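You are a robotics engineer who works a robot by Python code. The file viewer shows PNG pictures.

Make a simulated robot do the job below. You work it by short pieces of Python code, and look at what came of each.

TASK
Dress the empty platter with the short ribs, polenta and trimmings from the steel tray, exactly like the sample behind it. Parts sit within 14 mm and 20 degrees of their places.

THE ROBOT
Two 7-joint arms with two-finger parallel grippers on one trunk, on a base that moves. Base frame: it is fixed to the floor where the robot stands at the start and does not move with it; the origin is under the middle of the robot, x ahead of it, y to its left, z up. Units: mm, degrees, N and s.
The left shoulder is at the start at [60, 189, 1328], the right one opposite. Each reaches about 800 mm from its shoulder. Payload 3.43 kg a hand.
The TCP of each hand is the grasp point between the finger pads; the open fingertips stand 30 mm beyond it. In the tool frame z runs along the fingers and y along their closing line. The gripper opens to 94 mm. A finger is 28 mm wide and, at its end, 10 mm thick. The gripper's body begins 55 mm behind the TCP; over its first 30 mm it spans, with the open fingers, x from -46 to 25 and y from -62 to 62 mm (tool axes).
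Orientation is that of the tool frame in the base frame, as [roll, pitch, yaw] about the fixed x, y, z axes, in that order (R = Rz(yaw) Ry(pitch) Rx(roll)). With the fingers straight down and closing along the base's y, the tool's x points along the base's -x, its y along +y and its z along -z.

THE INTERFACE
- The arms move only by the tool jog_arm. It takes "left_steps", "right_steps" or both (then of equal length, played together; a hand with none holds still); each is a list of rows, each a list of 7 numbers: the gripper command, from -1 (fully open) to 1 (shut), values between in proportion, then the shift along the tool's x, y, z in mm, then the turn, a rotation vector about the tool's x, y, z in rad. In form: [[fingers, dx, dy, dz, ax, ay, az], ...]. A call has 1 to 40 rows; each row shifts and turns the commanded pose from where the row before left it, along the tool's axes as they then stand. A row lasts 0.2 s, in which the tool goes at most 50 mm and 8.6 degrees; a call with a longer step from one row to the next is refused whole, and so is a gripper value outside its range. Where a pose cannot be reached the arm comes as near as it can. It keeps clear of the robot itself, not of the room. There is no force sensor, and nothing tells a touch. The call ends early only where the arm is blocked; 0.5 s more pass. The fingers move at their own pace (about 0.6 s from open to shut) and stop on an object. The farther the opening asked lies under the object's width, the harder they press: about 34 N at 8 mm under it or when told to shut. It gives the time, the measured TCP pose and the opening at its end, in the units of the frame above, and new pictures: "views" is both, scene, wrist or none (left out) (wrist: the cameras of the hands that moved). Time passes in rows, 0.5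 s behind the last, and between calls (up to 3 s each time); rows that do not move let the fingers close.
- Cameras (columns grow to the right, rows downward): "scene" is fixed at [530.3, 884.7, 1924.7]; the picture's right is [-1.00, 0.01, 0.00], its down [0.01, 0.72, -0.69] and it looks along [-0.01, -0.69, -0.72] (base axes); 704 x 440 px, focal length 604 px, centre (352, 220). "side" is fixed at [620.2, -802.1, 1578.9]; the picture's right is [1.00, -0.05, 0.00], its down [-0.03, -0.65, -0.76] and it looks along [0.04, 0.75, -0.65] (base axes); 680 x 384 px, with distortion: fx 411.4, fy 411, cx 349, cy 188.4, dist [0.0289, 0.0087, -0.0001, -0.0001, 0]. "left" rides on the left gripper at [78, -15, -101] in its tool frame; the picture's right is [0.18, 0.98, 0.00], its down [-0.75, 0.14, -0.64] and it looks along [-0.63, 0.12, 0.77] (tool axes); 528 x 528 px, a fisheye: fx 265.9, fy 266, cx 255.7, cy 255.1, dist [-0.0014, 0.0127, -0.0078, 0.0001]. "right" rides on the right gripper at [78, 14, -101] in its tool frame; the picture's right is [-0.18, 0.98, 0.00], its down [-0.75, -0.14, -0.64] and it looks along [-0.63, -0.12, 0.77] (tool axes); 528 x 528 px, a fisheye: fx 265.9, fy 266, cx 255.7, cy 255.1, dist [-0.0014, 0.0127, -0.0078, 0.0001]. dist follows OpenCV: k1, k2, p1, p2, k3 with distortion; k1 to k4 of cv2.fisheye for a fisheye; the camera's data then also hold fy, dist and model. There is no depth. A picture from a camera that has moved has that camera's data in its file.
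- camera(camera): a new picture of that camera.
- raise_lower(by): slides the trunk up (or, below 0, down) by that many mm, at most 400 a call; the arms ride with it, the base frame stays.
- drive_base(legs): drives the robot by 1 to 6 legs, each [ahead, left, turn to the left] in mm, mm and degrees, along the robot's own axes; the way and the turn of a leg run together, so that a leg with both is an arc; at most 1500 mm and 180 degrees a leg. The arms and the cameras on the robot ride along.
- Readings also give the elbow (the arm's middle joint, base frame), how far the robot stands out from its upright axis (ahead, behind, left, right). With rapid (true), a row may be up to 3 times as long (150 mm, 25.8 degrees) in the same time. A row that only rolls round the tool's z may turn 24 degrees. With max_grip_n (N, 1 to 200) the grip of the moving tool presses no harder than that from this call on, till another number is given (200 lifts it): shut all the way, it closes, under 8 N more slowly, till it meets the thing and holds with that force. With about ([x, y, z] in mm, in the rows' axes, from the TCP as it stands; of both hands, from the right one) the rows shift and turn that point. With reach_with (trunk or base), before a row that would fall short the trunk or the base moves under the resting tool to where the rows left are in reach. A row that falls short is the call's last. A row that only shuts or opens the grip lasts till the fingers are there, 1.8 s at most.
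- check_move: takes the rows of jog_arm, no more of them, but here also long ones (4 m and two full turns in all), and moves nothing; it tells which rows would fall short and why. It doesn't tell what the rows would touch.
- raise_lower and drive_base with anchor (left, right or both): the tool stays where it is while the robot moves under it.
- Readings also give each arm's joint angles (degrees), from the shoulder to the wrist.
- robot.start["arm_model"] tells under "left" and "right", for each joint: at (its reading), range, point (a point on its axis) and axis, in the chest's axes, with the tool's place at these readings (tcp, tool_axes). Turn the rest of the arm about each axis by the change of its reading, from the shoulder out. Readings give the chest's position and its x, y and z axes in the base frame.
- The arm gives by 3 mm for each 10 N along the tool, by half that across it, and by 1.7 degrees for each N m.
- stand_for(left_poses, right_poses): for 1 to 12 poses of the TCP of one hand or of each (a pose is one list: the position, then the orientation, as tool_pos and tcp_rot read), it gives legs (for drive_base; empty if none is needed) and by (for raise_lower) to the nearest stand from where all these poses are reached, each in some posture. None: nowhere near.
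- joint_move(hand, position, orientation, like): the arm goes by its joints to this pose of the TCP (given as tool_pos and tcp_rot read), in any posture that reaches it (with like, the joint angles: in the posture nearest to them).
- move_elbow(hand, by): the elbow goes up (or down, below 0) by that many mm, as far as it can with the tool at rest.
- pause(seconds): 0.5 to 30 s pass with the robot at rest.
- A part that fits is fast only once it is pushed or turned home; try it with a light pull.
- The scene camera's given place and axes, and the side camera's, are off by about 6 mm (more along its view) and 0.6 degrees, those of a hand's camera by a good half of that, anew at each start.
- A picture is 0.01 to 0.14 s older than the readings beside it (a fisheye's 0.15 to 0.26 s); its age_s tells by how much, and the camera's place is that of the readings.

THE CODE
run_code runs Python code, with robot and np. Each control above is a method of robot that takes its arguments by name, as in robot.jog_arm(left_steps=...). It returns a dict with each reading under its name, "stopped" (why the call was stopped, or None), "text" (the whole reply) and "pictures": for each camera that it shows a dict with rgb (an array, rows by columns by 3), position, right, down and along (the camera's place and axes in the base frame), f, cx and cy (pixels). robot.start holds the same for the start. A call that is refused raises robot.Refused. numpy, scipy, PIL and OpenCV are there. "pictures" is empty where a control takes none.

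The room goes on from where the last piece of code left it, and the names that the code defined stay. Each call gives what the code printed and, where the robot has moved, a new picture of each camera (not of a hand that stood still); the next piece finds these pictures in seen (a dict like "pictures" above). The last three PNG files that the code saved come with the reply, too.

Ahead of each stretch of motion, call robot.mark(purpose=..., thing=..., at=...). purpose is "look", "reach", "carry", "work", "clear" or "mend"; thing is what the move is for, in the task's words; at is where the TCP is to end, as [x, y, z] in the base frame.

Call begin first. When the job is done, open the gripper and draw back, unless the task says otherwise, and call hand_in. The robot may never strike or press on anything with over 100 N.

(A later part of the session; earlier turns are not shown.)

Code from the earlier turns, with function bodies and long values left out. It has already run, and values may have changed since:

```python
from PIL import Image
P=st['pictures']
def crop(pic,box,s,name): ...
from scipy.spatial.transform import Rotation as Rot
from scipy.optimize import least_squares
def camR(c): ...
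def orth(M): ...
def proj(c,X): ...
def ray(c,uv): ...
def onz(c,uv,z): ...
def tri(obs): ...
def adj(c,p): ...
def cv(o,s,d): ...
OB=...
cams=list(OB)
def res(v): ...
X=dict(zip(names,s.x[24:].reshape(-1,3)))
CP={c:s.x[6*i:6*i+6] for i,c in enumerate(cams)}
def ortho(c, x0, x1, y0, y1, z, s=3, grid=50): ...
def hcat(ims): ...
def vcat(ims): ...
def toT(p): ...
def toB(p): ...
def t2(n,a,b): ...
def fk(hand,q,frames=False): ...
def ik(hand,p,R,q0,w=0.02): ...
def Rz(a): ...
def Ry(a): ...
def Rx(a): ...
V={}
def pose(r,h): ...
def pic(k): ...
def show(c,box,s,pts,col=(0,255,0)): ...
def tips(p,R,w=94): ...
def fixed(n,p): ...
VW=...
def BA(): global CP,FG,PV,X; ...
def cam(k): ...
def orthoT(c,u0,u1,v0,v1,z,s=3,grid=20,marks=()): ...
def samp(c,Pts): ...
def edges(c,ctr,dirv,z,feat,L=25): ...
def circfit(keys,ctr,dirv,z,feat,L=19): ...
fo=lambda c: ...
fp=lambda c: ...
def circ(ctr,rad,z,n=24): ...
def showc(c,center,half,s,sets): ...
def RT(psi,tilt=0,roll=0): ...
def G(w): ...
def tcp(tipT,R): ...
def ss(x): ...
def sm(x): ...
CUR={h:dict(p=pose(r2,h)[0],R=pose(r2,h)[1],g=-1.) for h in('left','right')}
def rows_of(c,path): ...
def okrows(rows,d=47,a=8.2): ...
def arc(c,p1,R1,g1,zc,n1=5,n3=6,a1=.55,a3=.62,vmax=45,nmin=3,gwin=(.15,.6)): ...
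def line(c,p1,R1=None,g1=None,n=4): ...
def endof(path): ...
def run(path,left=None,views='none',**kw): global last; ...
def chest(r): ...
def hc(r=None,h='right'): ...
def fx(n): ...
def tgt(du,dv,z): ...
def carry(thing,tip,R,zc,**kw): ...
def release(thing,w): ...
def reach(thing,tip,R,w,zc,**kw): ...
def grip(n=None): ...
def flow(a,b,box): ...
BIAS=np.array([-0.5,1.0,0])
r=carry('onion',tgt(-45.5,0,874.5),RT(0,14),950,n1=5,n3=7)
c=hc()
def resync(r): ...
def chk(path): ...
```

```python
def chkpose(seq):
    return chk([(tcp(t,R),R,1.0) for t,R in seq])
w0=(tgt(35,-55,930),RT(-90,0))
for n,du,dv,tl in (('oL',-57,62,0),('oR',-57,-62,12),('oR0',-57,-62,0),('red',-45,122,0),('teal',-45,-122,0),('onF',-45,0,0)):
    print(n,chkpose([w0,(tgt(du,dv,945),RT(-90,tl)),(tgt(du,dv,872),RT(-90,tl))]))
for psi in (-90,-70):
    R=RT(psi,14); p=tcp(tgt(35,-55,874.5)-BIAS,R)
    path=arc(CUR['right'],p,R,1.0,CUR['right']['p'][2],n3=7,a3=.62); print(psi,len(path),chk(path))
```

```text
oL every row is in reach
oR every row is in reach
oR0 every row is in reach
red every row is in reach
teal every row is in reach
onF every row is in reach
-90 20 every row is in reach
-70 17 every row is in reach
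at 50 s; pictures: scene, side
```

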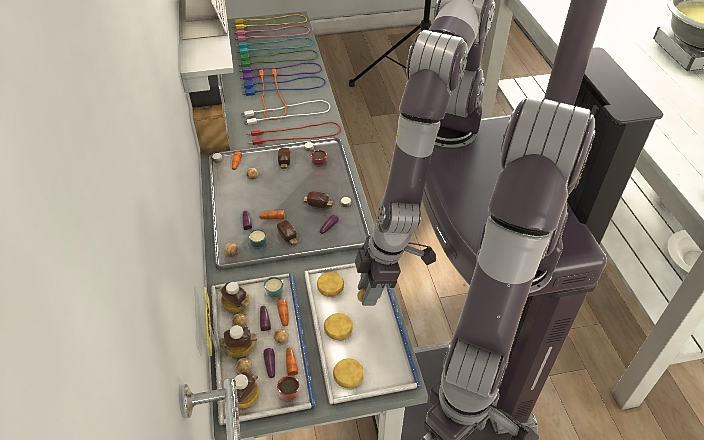

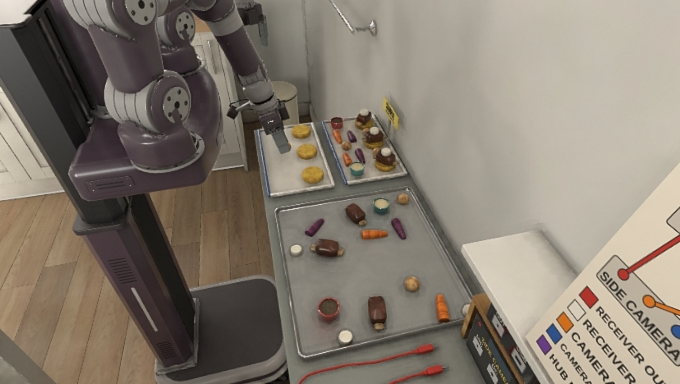

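```python
def run(path,left=None,views='none',**kw):
    global last
    a=dict(right_steps=rows_of(CUR['right'],path))
    if len(path)>1:
        t=robot.check_move(**a)['text']
        if 'every row is in reach' not in t: raise RuntimeError(t)
    r=robot.jog_arm(views=views,**a,**kw); last=r
    CUR['right']=endof(path)
    p,R=pose(r,'right')
    print('t',r['t'],'rows',len(path),'tip',toT(p+30*R[:,2]),'err',toT(p-CUR['right']['p']),np.degrees(Rot.from_matrix(R@CUR['right']['R'].T).as_rotvec()),'gap',r['right_finger_gap'],'q',r['right_joint angles'],'stop',r['stopped'])
    if r['stopped'] or 'out of reach' in r['text']: print(r['text']); raise RuntimeError('stopped')
    return r
R=RT(-75,14)
r=carry('onion',tgt(35,-55,877)+Rz(-75)@np.array([-0.5,0,0]),R,CUR['right']['p'][2],n3=7)
c=hc()
orthoT(c,500,640,-90,120,879,5,marks=[(*tgt(35,-55,0)[:2],14.5)]).save('a.png')
```

```text
t 54.1 rows 17 tip [566.2  11.5 876.1] err [-1.6 -1.1 -0.9] [-0.2 -0.   0.3] gap 29.8 q [-45.9, 24.9, 74.2, 49.2, -18.8, 40.5, 135.8] stop None
at 54 s; pictures: scene, right, side, a.png
```

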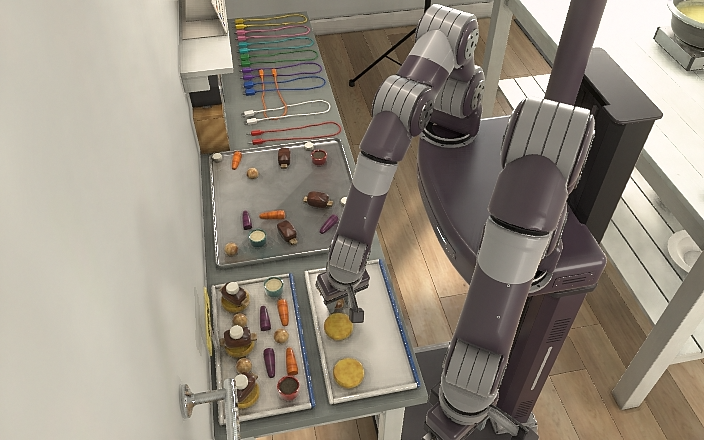

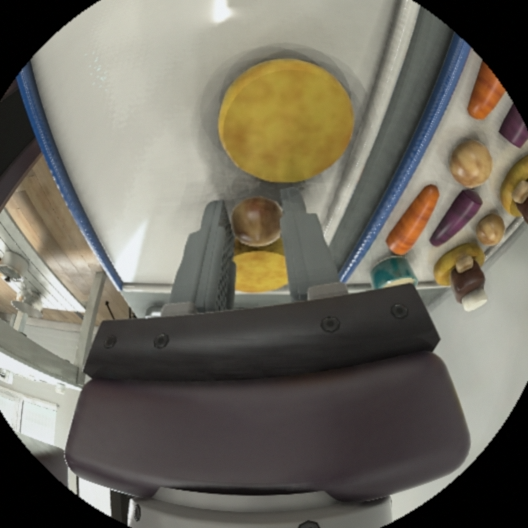

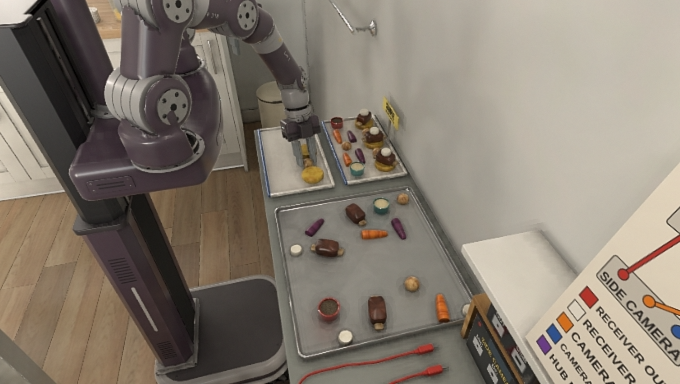

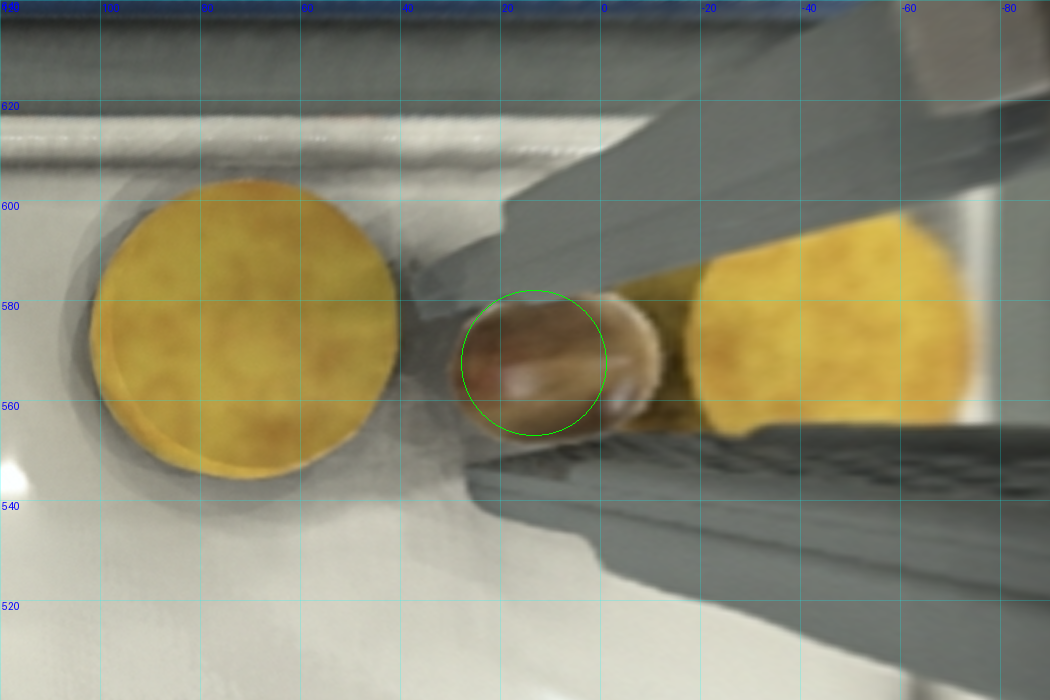

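```python
BIAS=np.array([-1.,-0.3,0])
def setdown(thing,d,w,n=2):
    c=CUR['right']; p=c['p']+toB(np.array(d,float)); robot.mark(purpose='carry',thing=thing,at=p.tolist())
    path=line(c,p,n=n); path+=[(p,c['R'],c['g']),(p,c['R'],G(w))]
    return run(path)
setdown('onion',(1,1.5,-2),38)
r=reach('onion at the back left of the tray',(776.8,-192,870.3),RT(-20,14),44,955,n1=5,n3=7,gwin=(.3,.8))
c=hc()
hcat([orthoT(c,720,830,-250,-140,874.4,5,marks=[(776.6,-191.8,14.5)]),orthoT(fx('scene'),520,630,-50,80,879,5,marks=[(*tgt(35,-55,0)[:2],14.5)])]).save('a.png')
```

```text
t 55.1 rows 4 tip [567.7  14.6 875.4] err [-1.   0.5  0.4] [-0.1  0.  -0.1] gap 37.6 q [-46.0, 25.7, 73.7, 48.7, -18.5, 40.9, 136.1] stop None
t 58.9 rows 17 tip [ 776.6 -192.   870.2] err [-1.2 -0.3 -0.1] [-0.  -0.1 -0. ] gap 43.7 q [-5.2, 41.2, 55.2, 48.2, -15.0, 23.3, 38.3] stop None
at 59 s; pictures: scene, right, side, a.png
```

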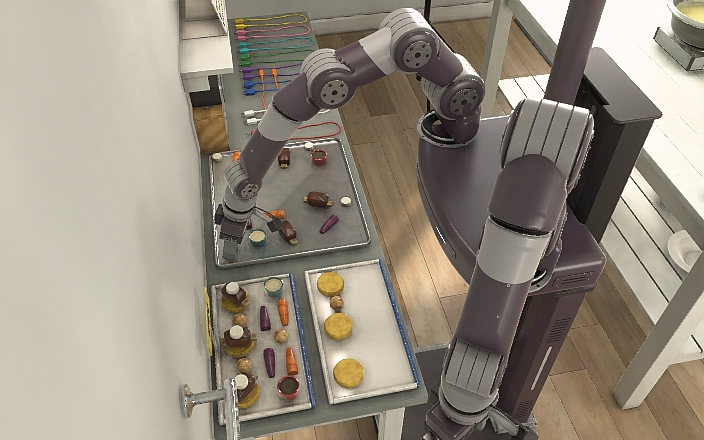

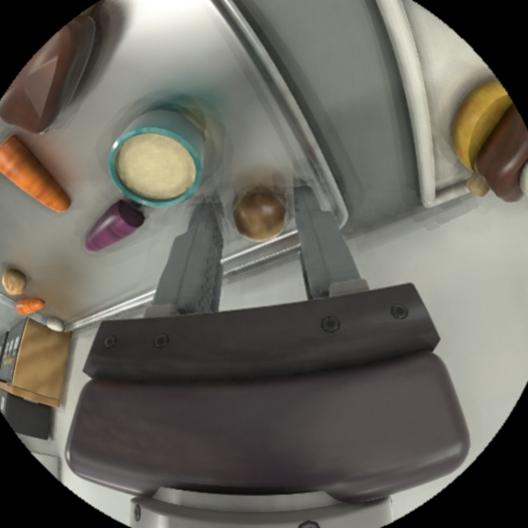

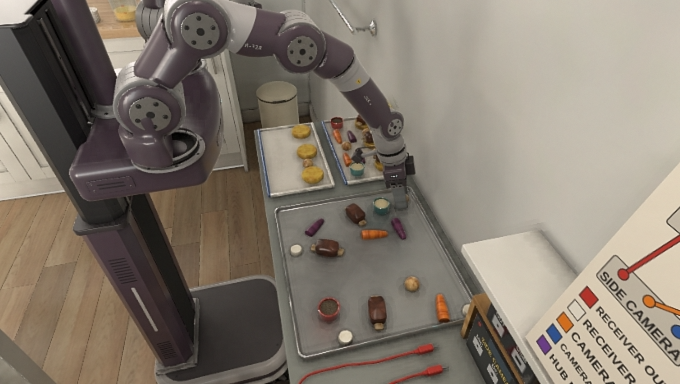

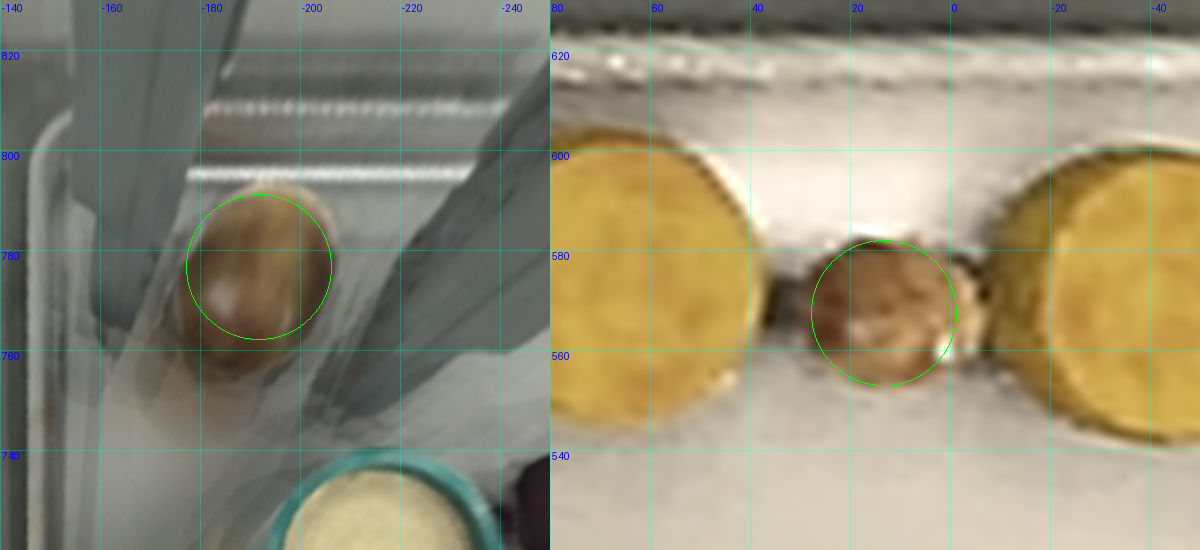

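```python
r=grip()
assert 24<r['right_finger_gap']<33
r=carry('second onion',tgt(35,55,874.3),RT(-75,14),965,n1=5,n3=7)
c=hc()
orthoT(c,500,640,20,230,879,5,marks=[(*tgt(35,55,0)[:2],14.5)]).save('a.png')
```

```text
t 60.3 rows 1 tip [ 776.8 -191.8  870.2] err [-0.9 -0.1 -0.1] [ 0.1  0.2 -0.1] gap 29.7 q [-5.1, 41.5, 54.8, 48.2, -14.3, 23.5, 37.5] stop None
t 64.5 rows 19 tip [568.3 122.5 873.3] err [-0.1 -1.  -1. ] [-0.  -0.1  0.2] gap 29.7 q [-55.1, 51.1, 38.8, 52.6, -14.7, 47.4, 140.8] stop None
at 64 s; pictures: scene, right, side, a.png
```

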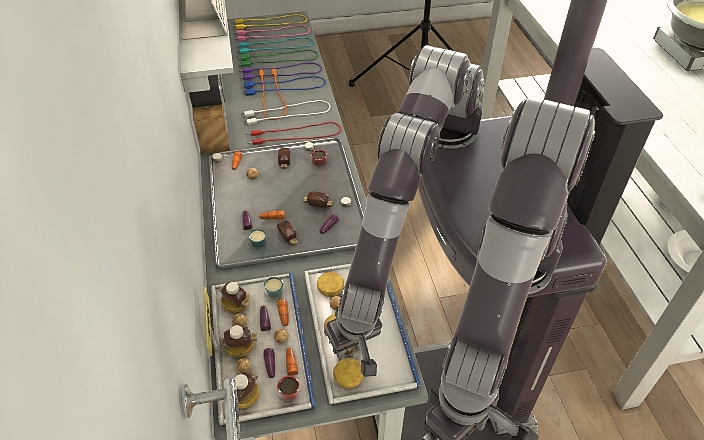

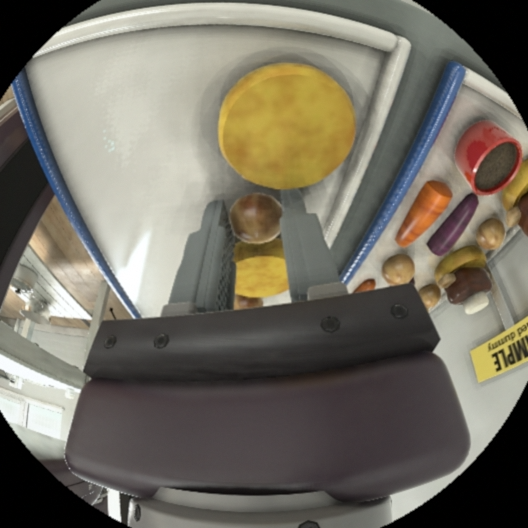

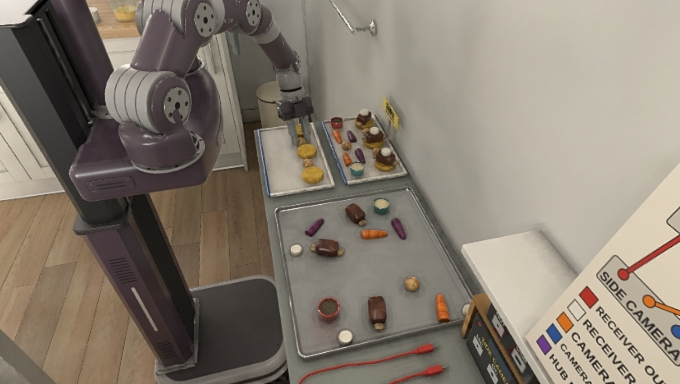

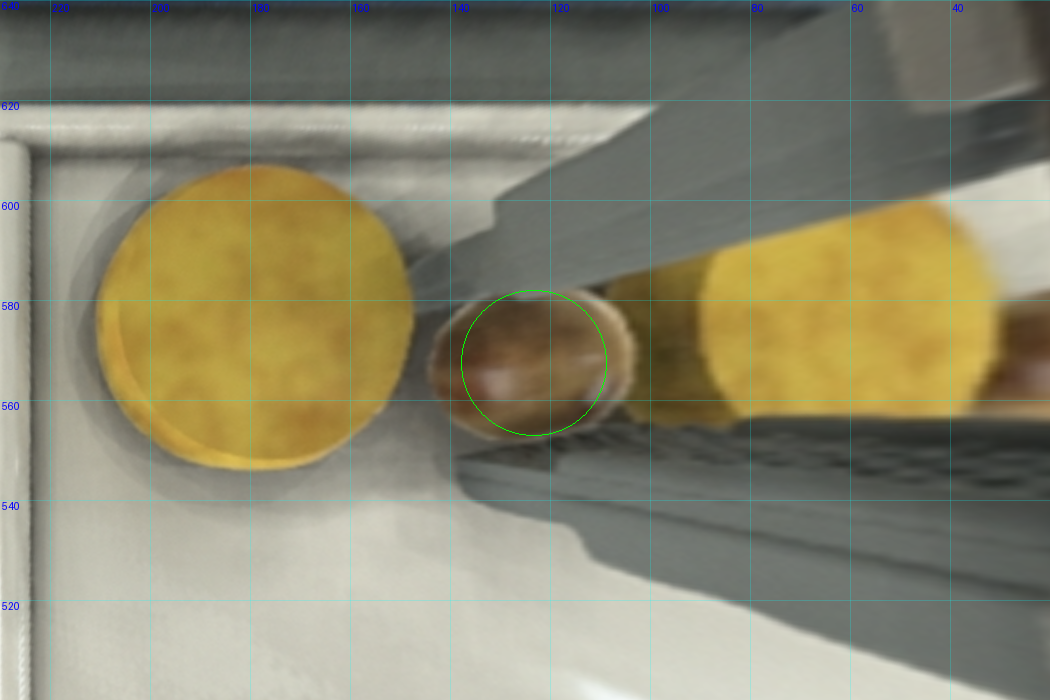

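```python
V['R9']=adj(seen['right'],CP['right'])
release('second onion',37)
r=reach('first short rib',(644,-217.3,869),RT(-70.4),48,960,n1=5,n3=7,gwin=(.3,.8))
c=hc()
orthoT(c,590,750,-290,-150,888,6,marks=[(644,-217.3)]).save('a.png')
```

```text
t 65.0 rows 1 tip [568.  122.8 873.4] err [-0.5 -0.6 -0.9] [-0.1 -0.2  0.2] gap 36.7 q [-55.1, 51.1, 38.7, 52.6, -14.7, 47.5, 140.7] stop None
t 68.9 rows 18 tip [ 644.1 -217.4  868.6] err [-0.9 -0.4 -0.4] [ 0.1  0.1 -0.1] gap 48.1 q [0.7, 31.6, 51.6, 78.5, 0.4, 18.3, 69.2] stop None
at 69 s; pictures: scene, right, side, a.png
```

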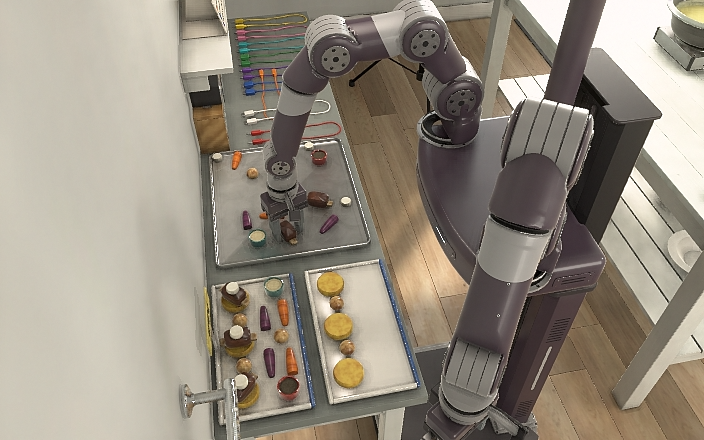

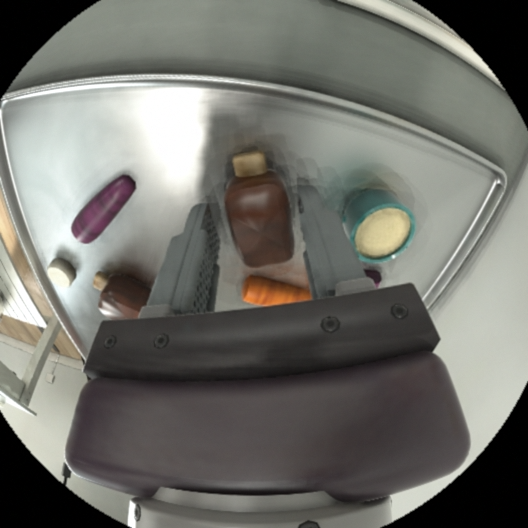

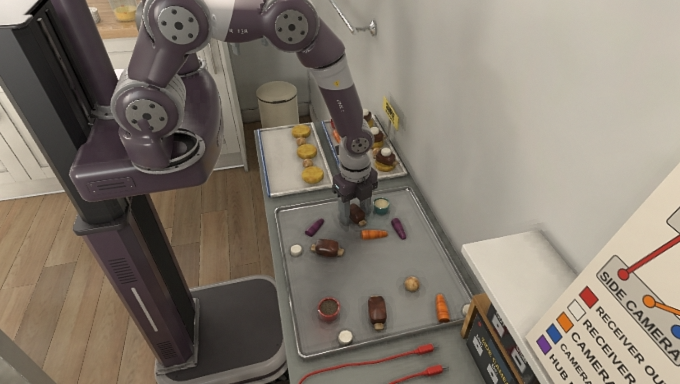

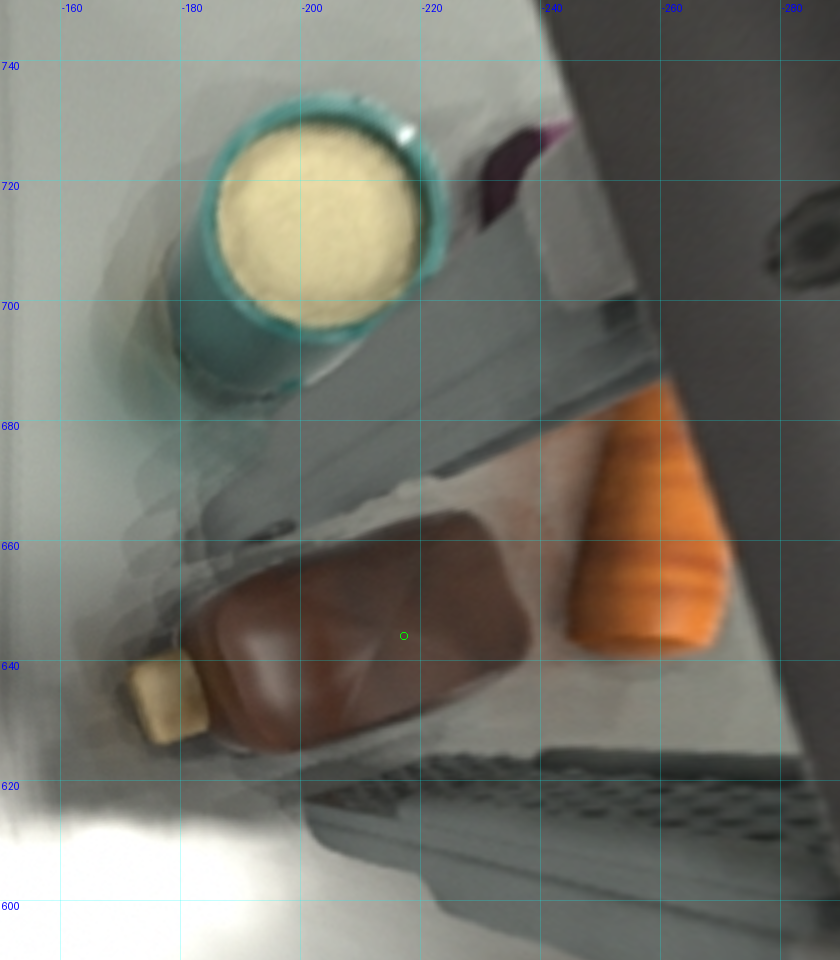

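```python
c=hc(); V['R10']=c; print(toT(c['position']))
a=orthoT(c,590,750,-290,-150,888.3,4.5,marks=[(644,-217.3),(712.9,-208.4,20)])
b=orthoT(c,590,750,-290,-150,864,4.5,marks=[(644,-217.3),(712.9,-208.4,17)])
c7a=adj(V['R7raw'],CP['right'])
d=orthoT(c7a,660,790,-290,-150,864,4.5,marks=[(712.9,-208.4,17)])
e=orthoT(V['R8'],660,790,-290,-150,864,4.5,marks=[(712.9,-208.4,17)])
vcat([hcat([a,b]),hcat([d,e])]).save('a.png')
```

```text
[ 629.6 -136.9 1000.3]
at 69 s; pictures: a.png
```

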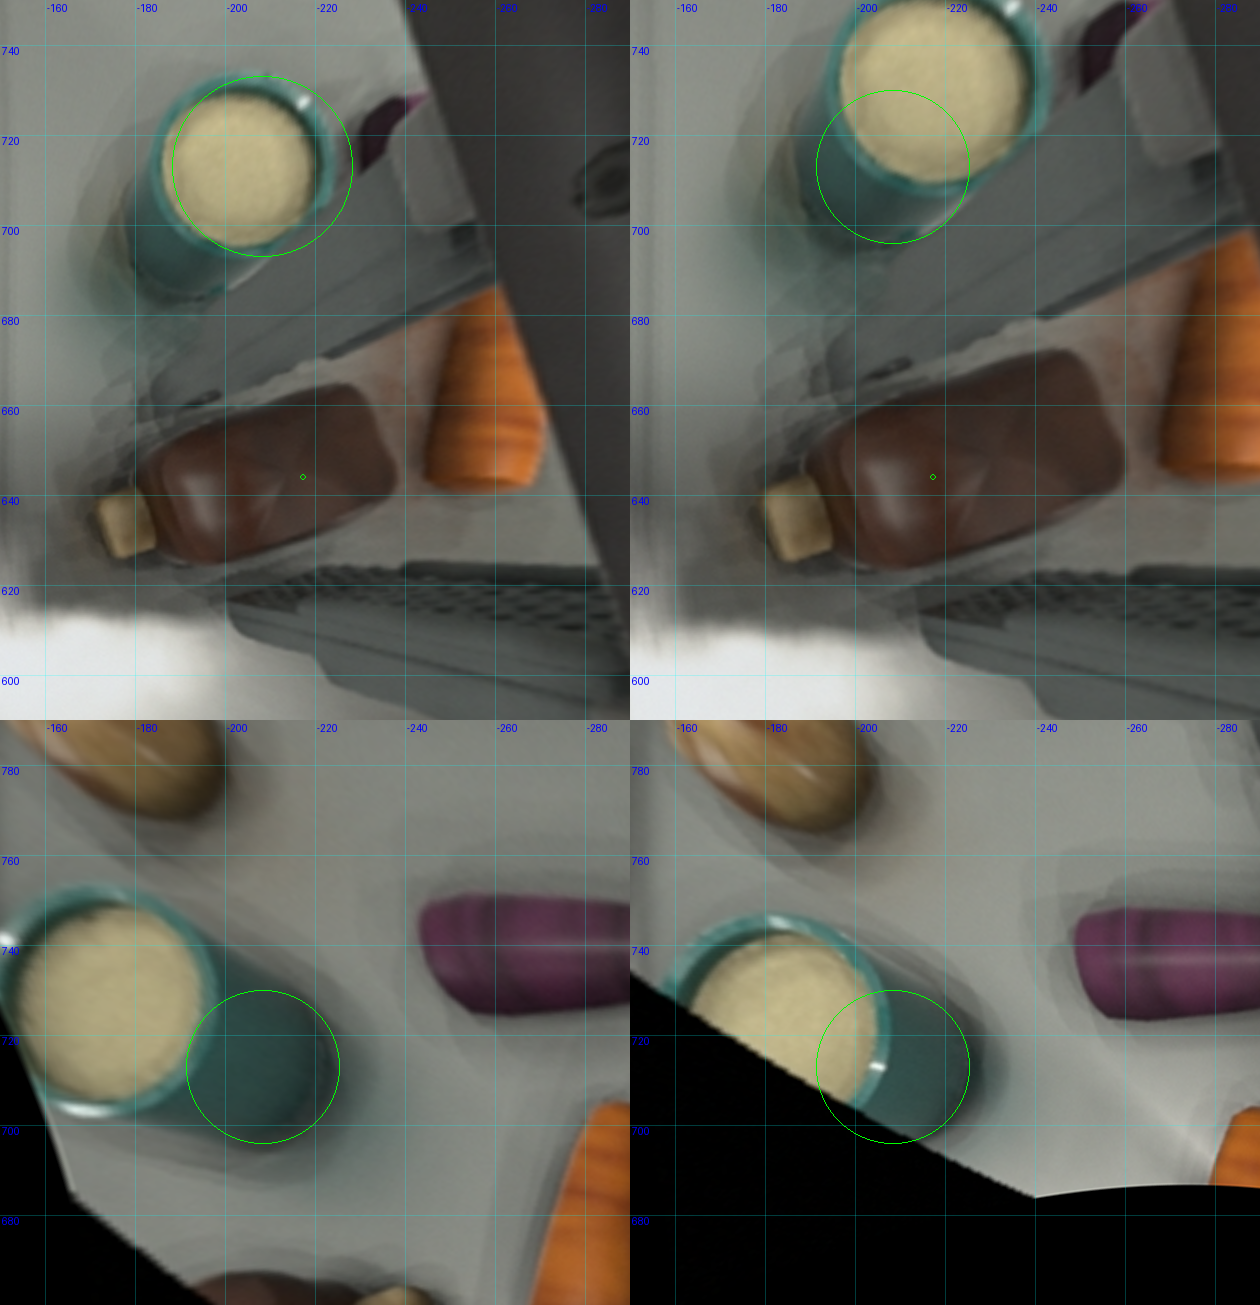

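```python
def raw(c): return adj(c,-CP['right'])
def tiles(c,ns,h=22,s=7):
    out=[];boxes={}
    for n in ns:
        u,v=proj(c,X[n])[0]; box=(int(u-h),int(v-h),int(u-h)+2*h,int(v-h)+2*h); boxes[n]=box
        out.append(show(c,box,s,{n:X[n]}))
    return hcat(out),boxes
RW={k:raw(V[k]) for k in('R3','R4','R8','R9','R10')}; RW['R7']=V['R7raw']
def fitdisc(c,n,rad,feat,z=None,inside=True,win=4):
    # radial edge search of a flat disc in its own plane
    t=toT(X[n]); z=t[2] if z is None else z; ctr=t[:2].copy()
    for it in range(3):
        E=[]
        for a in np.linspace(0,2*np.pi,48,endpoint=False):
            rr=np.arange(rad-win-(2 if it==0 else 0),rad+win+(2 if it==0 else 0),.15); Pt=np.c_[ctr[0]+rr*np.cos(a),ctr[1]+rr*np.sin(a),np.full(len(rr),z)]
            f=feat(samp(c,toB(Pt))); g=-np.gradient(np.convolve(np.pad(f,3,'edge'),np.ones(7)/7,'valid')); E.append(Pt[np.argmax(g),:2])
        E=np.array(E); s=least_squares(lambda x:np.linalg.norm(E-x[:2],axis=1)-x[2],[*ctr,rad],loss='cauchy',f_scale=.4); ctr=s.x[:2]
    return s.x,np.median(abs(s.fun))
br=lambda c:c[:,0]
for k,ns in (('R3',['W1','W2','r']),('R4',['W1','W2','r']),('R7',['t']),('R10',['t','W1']),('R9',['Sr'])):
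    c=adj(RW[k],CP['right'])
    for n in ns:
        x,e=fitdisc(c,n,12 if n[0]=='W' else 17,br if n[0]=='W' or n=='t' else (lambda c:-(c[:,0]-c[:,1])))
        print(k,n,x,x[:2]-toT(X[n])[:2],round(e,2))
a,b1=tiles(V['R9'],['EBL','SFL','Sr','SoF'],30,5)
b,b2=tiles(V['R10'],['W1','t'],40,3.75)
d,b3=tiles(V['R8'],['O1','O3','W3','O2'],30,5)
vcat([a,b,d]).save('a.png'); print(b1,b2,b3)
```

```text
R3 W1 [ 484.4 -292.1   12.1] [-2.   0.4] 0.18
R3 W2 [ 542.2 -526.5   12. ] [-0.1 -2.9] 0.18
R3 r [ 523.5 -465.2   17.8] [-1.2 -1. ] 0.17
R4 W1 [ 485.8 -292.1   12. ] [-0.5  0.4] 0.17
R4 W2 [ 543.3 -525.8   12. ] [ 1.  -2.3] 0.12
R4 r [ 524.9 -465.    17.8] [ 0.2 -0.9] 0.12
R7 t [ 713.6 -207.3   16.9] [0.8 1.1] 0.4
R10 t [ 712.3 -202.7   16.7] [-0.6  5.8] 0.23
R10 W1 [ 490.5 -286.1   11.6] [4.2 6.4] 0.54
R9 Sr [692.8 192.5  16.7] [0.2 2.7] 0.53
{'EBL': (368, 17, 428, 77), 'SFL': (426, 44, 486, 104), 'Sr': (463, 140, 523, 200), 'SoF': (365, 241, 425, 301)} {'W1': (16, 242, 96, 322), 't': (340, 201, 420, 281)} {'O1': (-22, 126, 38, 186), 'O3': (436, 145, 496, 205), 'W3': (-5, 239, 55, 299), 'O2': (228, 192, 288, 252)}
at 69 s; pictures: a.png
```

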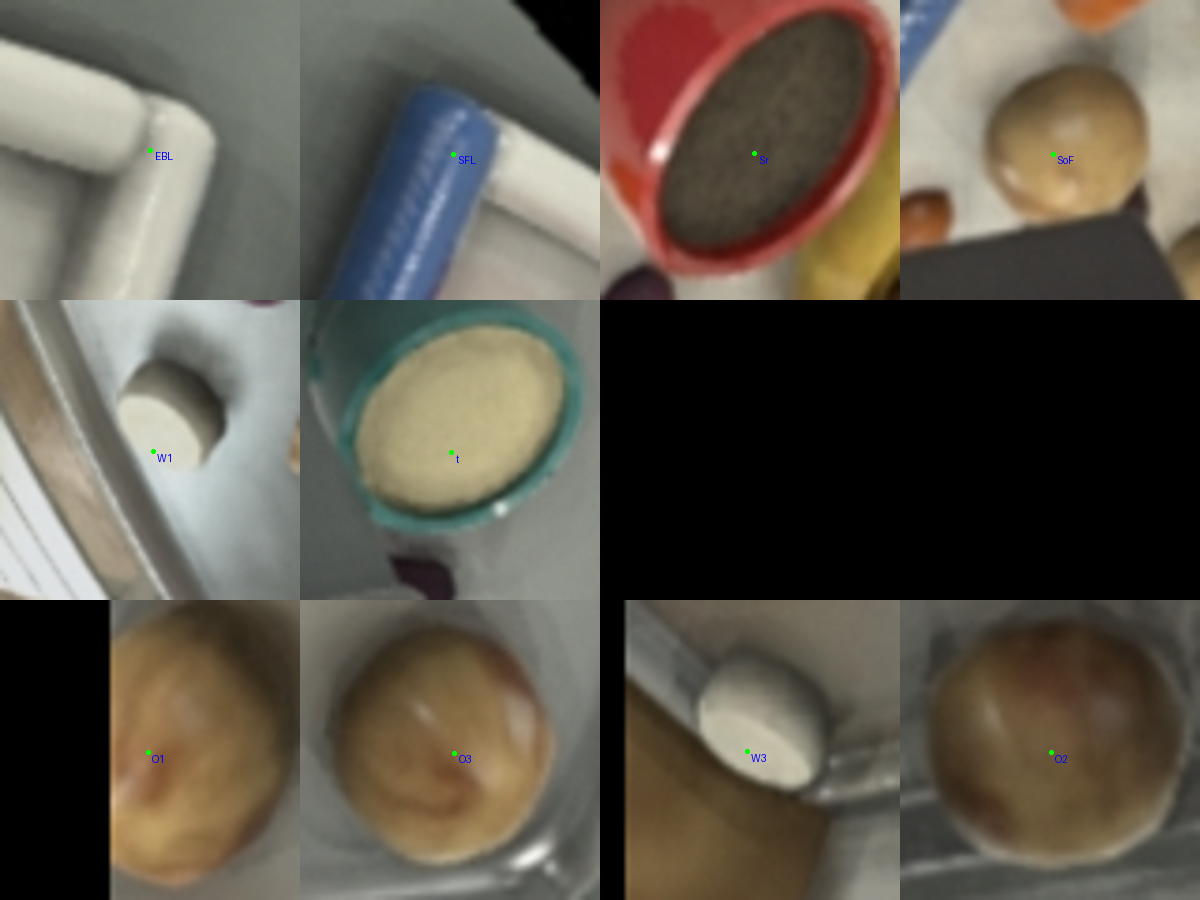

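```python
def addv(k,pts):
    VW[k]=('right',RW[k]); OB[k]=pts
def dpt(k,n):
    c=adj(RW[k],CP['right']); x,e=fitdisc(c,n,12 if n[0]=='W' else 17,br if n[0]=='W' or n=='t' else (lambda c:-(c[:,0]-c[:,1])))
    return tuple(proj(c,toB([x[0],x[1],X[n][2]]))[0])
addv('R3',{n:dpt('R3',n) for n in('W1','W2','r')}); addv('R4',{n:dpt('R4',n) for n in('W1','W2','r')})
addv('R7',{'t':dpt('R7','t'),'O1':(30+630/6,150+328/6),'O3':(340+676/4.5,20+998/4.5),'W3':(30+419/6,150+976/6)})
addv('R8',{'O3':(436+142/5,145+143/5),'O2':(228+157/5,192+143/5),'W3':(-5+156/5,239+142/5)})
addv('R9',{'Sr':dpt('R9','Sr'),'SoF':(365+168/5,241+142/5)})
addv('R10',{'t':dpt('R10','t'),'W1':(16+160/3.75,242+131/3.75)})
OB['scene']['W3']=(200+102/6,130+157/6)
for k,ns in (('R1',['W1','W2','r','t']),('R2',['W1','W2','r','t'])):
    RW[k]=VW[k][1]
    for n in ns: 
        new=dpt(k,n); print(k,n,np.array(new)-OB[k][n]); OB[k][n]=new
Xold={k:v.copy() for k,v in X.items()}; CPold=dict(CP)
BA(); C0={c:cam(c) for c in cams}
```

```text
R1 W1 [-0.1 -0.1]
R1 W2 [-0.4  0.4]
R1 r [-0.1  0.5]
R1 t [ 0.1 -0.4]
R2 W1 [-0.7  0.3]
R2 W2 [-0.9  1.5]
R2 r [0.3 0.8]
R2 t [-0.2  0.6]
cost 48.967604305305954 402 fg [48.15, 0.97, 29.5]
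scene [ 2.6  0.7 -3.2] [0.15, -0.05, -0.15]
side [ 2.7  1.3 -2.6] [0.07, 0.06, 0.05]
left [-3.1  2.2  8. ] [0.05, 0.04, 0.38]
right [-2.2 -1.9  1.1] [0.06, 0.09, 0.26]
left [ 0.4 -0.5 -0.2] [0.03, 0.07, -0.02]
right [ 0.6  0.  -0.3] [-0.0, 0.08, 0.01]
R1 [-0.3  0.4  0.5] [-0.02, -0.03, -0.0]
R2 [ 0.  -0.1 -0.2] [0.01, 0.02, 0.0]
L1 [-0.2 -0.3  0.7] [0.01, -0.03, 0.01]
L2 [-0.   0.1 -0.4] [-0.0, -0.01, 0.04]
R3 [0.2 0.5 1.7] [-0.02, 0.01, 0.02]
R4 [-0.  -0.3  0.6] [0.0, -0.01, 0.0]
R7 [ 0.  -0.9  1.2] [0.04, 0.0, 0.03]
R8 [-0.3  0.9 -1.5] [-0.02, -0.01, -0.01]
R9 [-0.1 -0.1 -0.1] [0.01, -0.01, -0.0]
R10 [-0.4  3.3 -0.7] [-0.03, -0.04, -0.01]
EBL [619.1 227.7 869.1] 0.6
EBR [618.8 -90.  869.5] 1.1
EFL [449.9 227.1 869.5] 0.4
EFR [449.1 -90.6 869.2] 0.8
O1 [ 706.3 -444.   871.7] 0.1
O2 [ 796.8 -323.3  871.7] 0.4
O3 [ 778.7 -192.2  871.6] 0.5
P1 [ 551.9 -392.1  877.1] 0.8
P2 [ 638.1 -385.7  877.4] 0.5
P3 [ 732.3 -374.6  877.3] 0.3
SBR [823.9 -90.5 869.4] 0.2
SFL [655.2 226.7 869.4] 0.7
SFR [654.3 -90.4 869.2] 0.5
SoF [694.   68.3 875.7] 0.5
SoL [774.1 121.7 876.1] 0.2
SoR [773.8  13.3 876.1] 0.4
Sr [694.5 190.1 889.8] 0.4
St [694.4 -54.2 889.7] 0.6
SwL [778.9 177.1 917.6] 0.4
SwM [778.8  67.2 917.6] 0.4
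SwR [779.3 -43.  917.8] 0.2
W1 [ 487.7 -292.8  874.7] 0.5
W2 [ 544.5 -525.3  875.4] 0.7
W3 [ 794.5 -530.6  873.7] 0.4
r [ 526.6 -465.4  885.8] 0.8
t [ 715.  -208.6  885.4] 0.3
at 69 s; pictures: none, as the robot has not moved
```

```python
p,R=pose(last,'right'); w=last['right_finger_gap']
def fing(p,R,w):
    return np.array([p+R@np.array([x,sy*(w/2+y),z]) for x in(-14,14) for y in (1,9) for sy in(-1,1) for z in (30,)])
ims=[]
for n in('scene','side'):
    c=fx(n); co=adj(P[n],CPold[n]); co['rgb']=c['rgb']
    ims.append(hcat([showc(cc,p+15*R[:,2],28,11,[(fing(p,R,w),(0,255,0))]) for cc in (co,c)]))
vcat(ims).save('a.png')
c=hc(); show(c,(180,130,340,290),6,{'_t':fing(p,R,w)}).save('b.png')
```

```text
at 69 s; pictures: a.png, b.png
```

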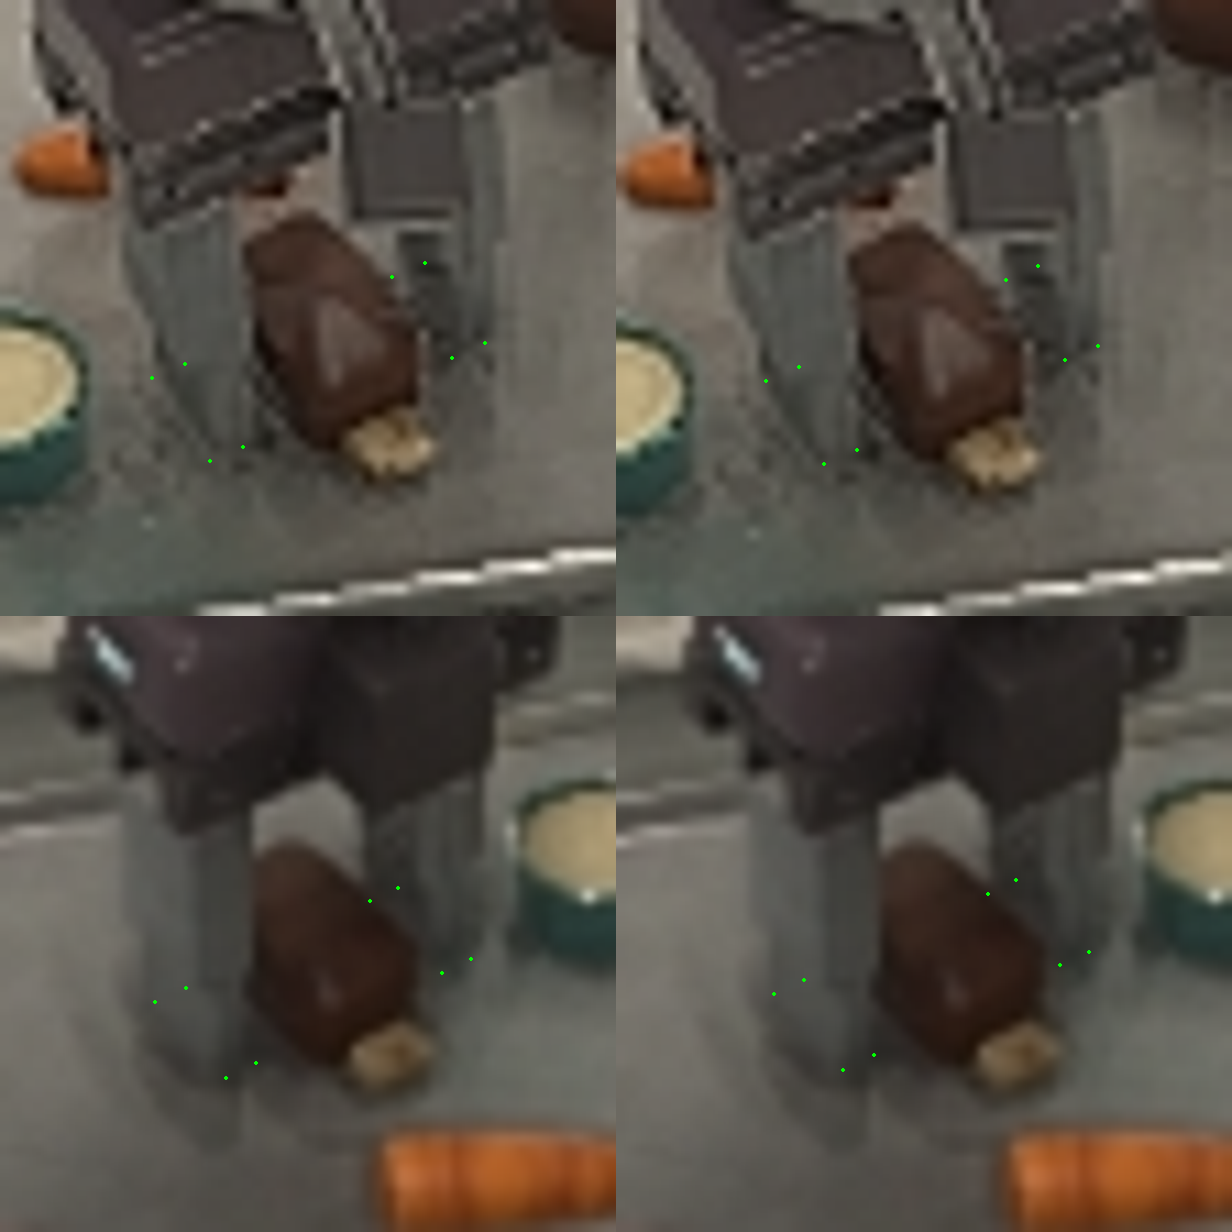

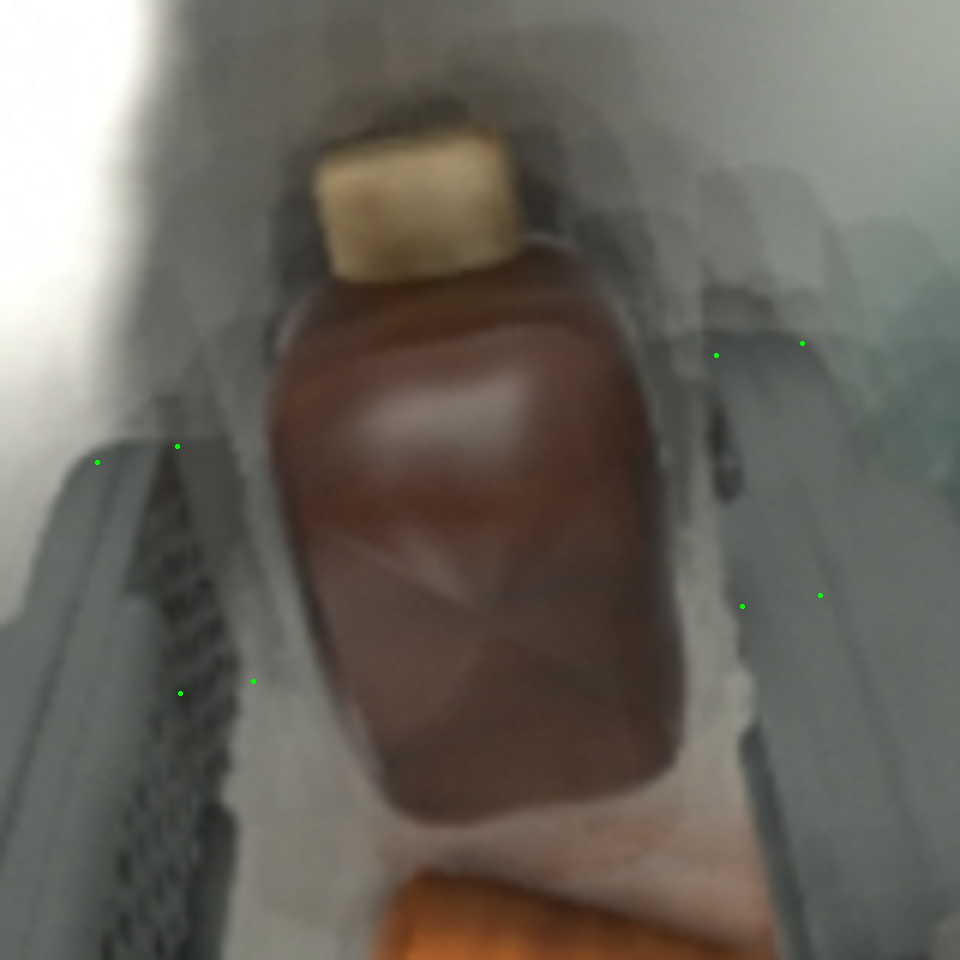

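```python
CPnew=dict(CP); Xnew=dict(X)
CP={c:(CPnew[c]+CPold[c])/2 for c in cams}; X={n:(Xnew[n]+Xold[n])/2 for n in Xnew}; C0={c:adj(P[c],CP[c]) for c in cams}
EC=np.array([533.2,68.3])
def inhand(uv,z):
    c=hc(); p,R=pose(last,'right'); q=onz(c,uv,z); return R.T@(q-(p+30*R[:,2]))
o=inhand((180+490/6,130+620/6),887); print('in hand',o)
r=grip(10)
assert 26<r['right_finger_gap']<38
def carry_o(thing,objxy,tipz,R,o,zc,**kw):
    d=toT(R@np.array([o[0],0,o[2]])); return carry(thing,(objxy[0]-d[0],objxy[1]-d[1],tipz),R,zc,**kw)
r=carry_o('first short rib',(571.8,-42),869+20.7,RT(-37),o,965,n1=5,n3=7)
c=hc()
hcat([orthoT(c,510,640,-110,30,884,5,marks=[(571.8,-42,29)]),crop(c,(180,130,340,290),4,'x.png') or Image.open('x.png')]).save('a.png')
```

```text
in hand [  1.9   1.9 -18.4]
t 70.3 rows 1 tip [ 643.8 -217.8  868.3] err [-1.  -0.8 -0.7] [-0.2  0.3  0.1] gap 34.5 q [0.6, 31.8, 51.4, 78.4, -0.1, 18.6, 69.7] stop None
t 73.4 rows 13 tip [573.  -42.9 889.8] err [-1.1 -0.   0.1] [-0.1  0.2  0. ] gap 34.5 q [-30.2, 24.9, 52.9, 85.8, 0.3, 16.5, 66.8] stop None
at 73 s; pictures: scene, right, side, x.png, a.png
```

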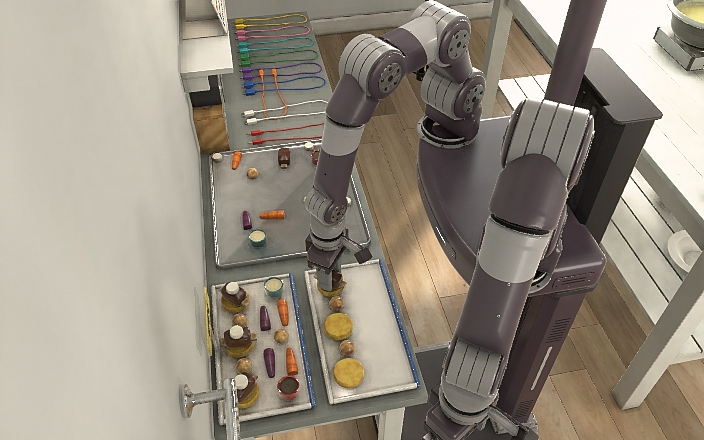

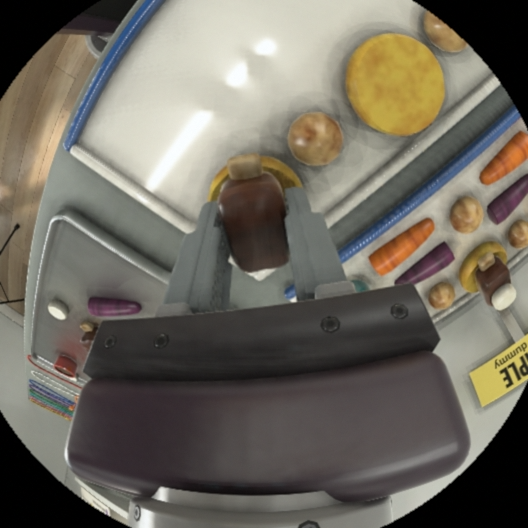

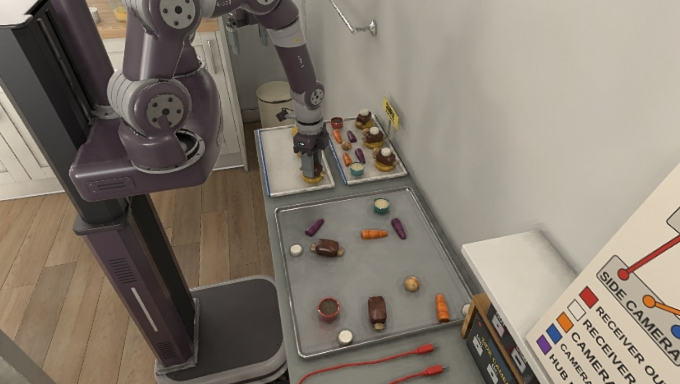

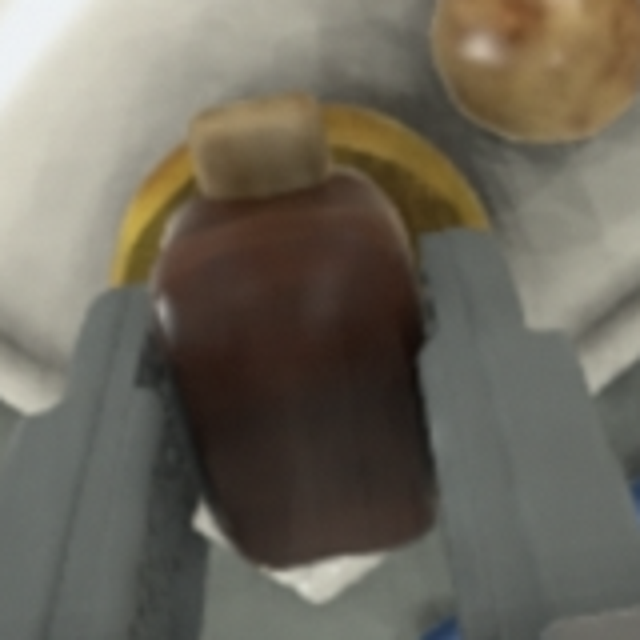

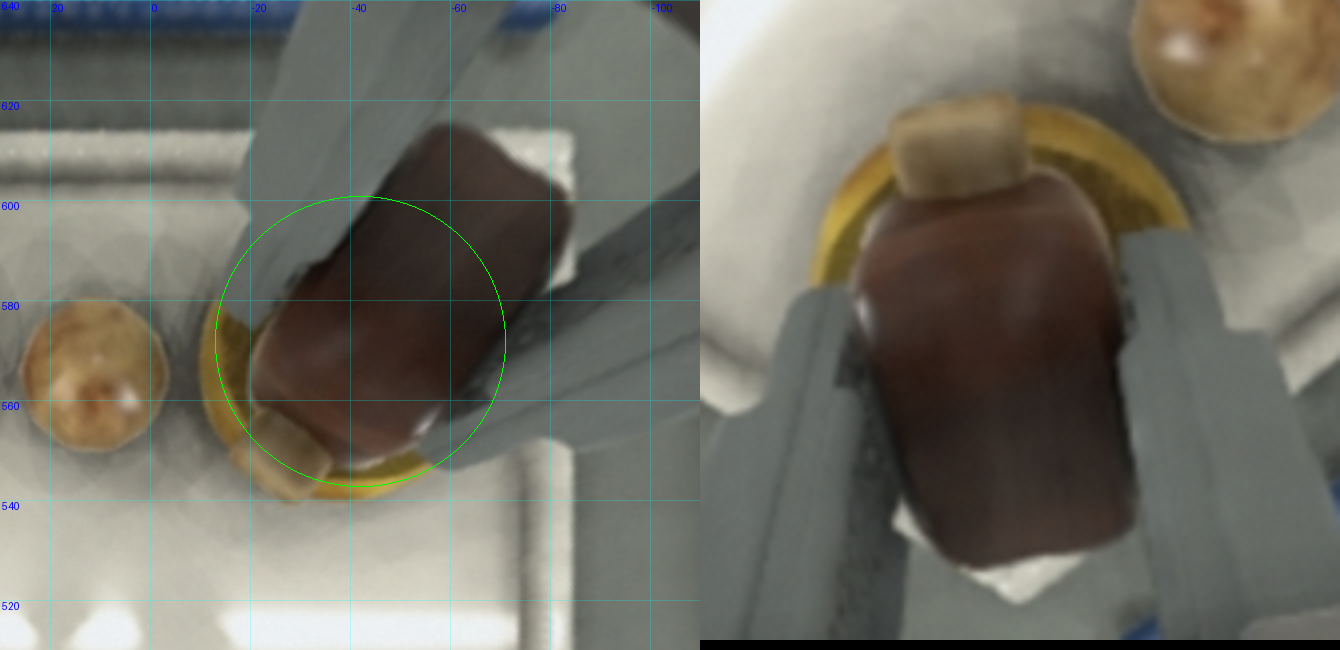

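```python
import os; os.remove('x.png')
def cropim(c,box,s):
    im=Image.fromarray(c['rgb']).crop(box); return im.resize((int(im.width*s),int(im.height*s)),Image.BICUBIC)
release('first short rib',43)
r=reach('second short rib',(555.8,-309.2,868.5),RT(-24.6),48,975,n1=6,n3=7,gwin=(.3,.8))
c=hc()
hcat([cropim(c,(180,130,340,290),5),cropim(fx('scene'),(205,265,365,425),5)]).save('a.png')
```

```text
t 74.1 rows 1 tip [572.8 -42.8 890.1] err [-1.3  0.1  0.4] [-0.2  0.2  0. ] gap 42.8 q [-30.3, 24.9, 52.9, 85.8, 0.2, 16.6, 67.0] stop None
t 77.6 rows 16 tip [ 554.2 -309.6  867.5] err [-2.5 -0.9 -1. ] [ 0.3  0.2 -0.1] gap 47.7 q [19.4, 21.4, 60.4, 90.3, 1.0, 8.2, 4.4] stop None
at 78 s; pictures: scene, right, side, a.png
```

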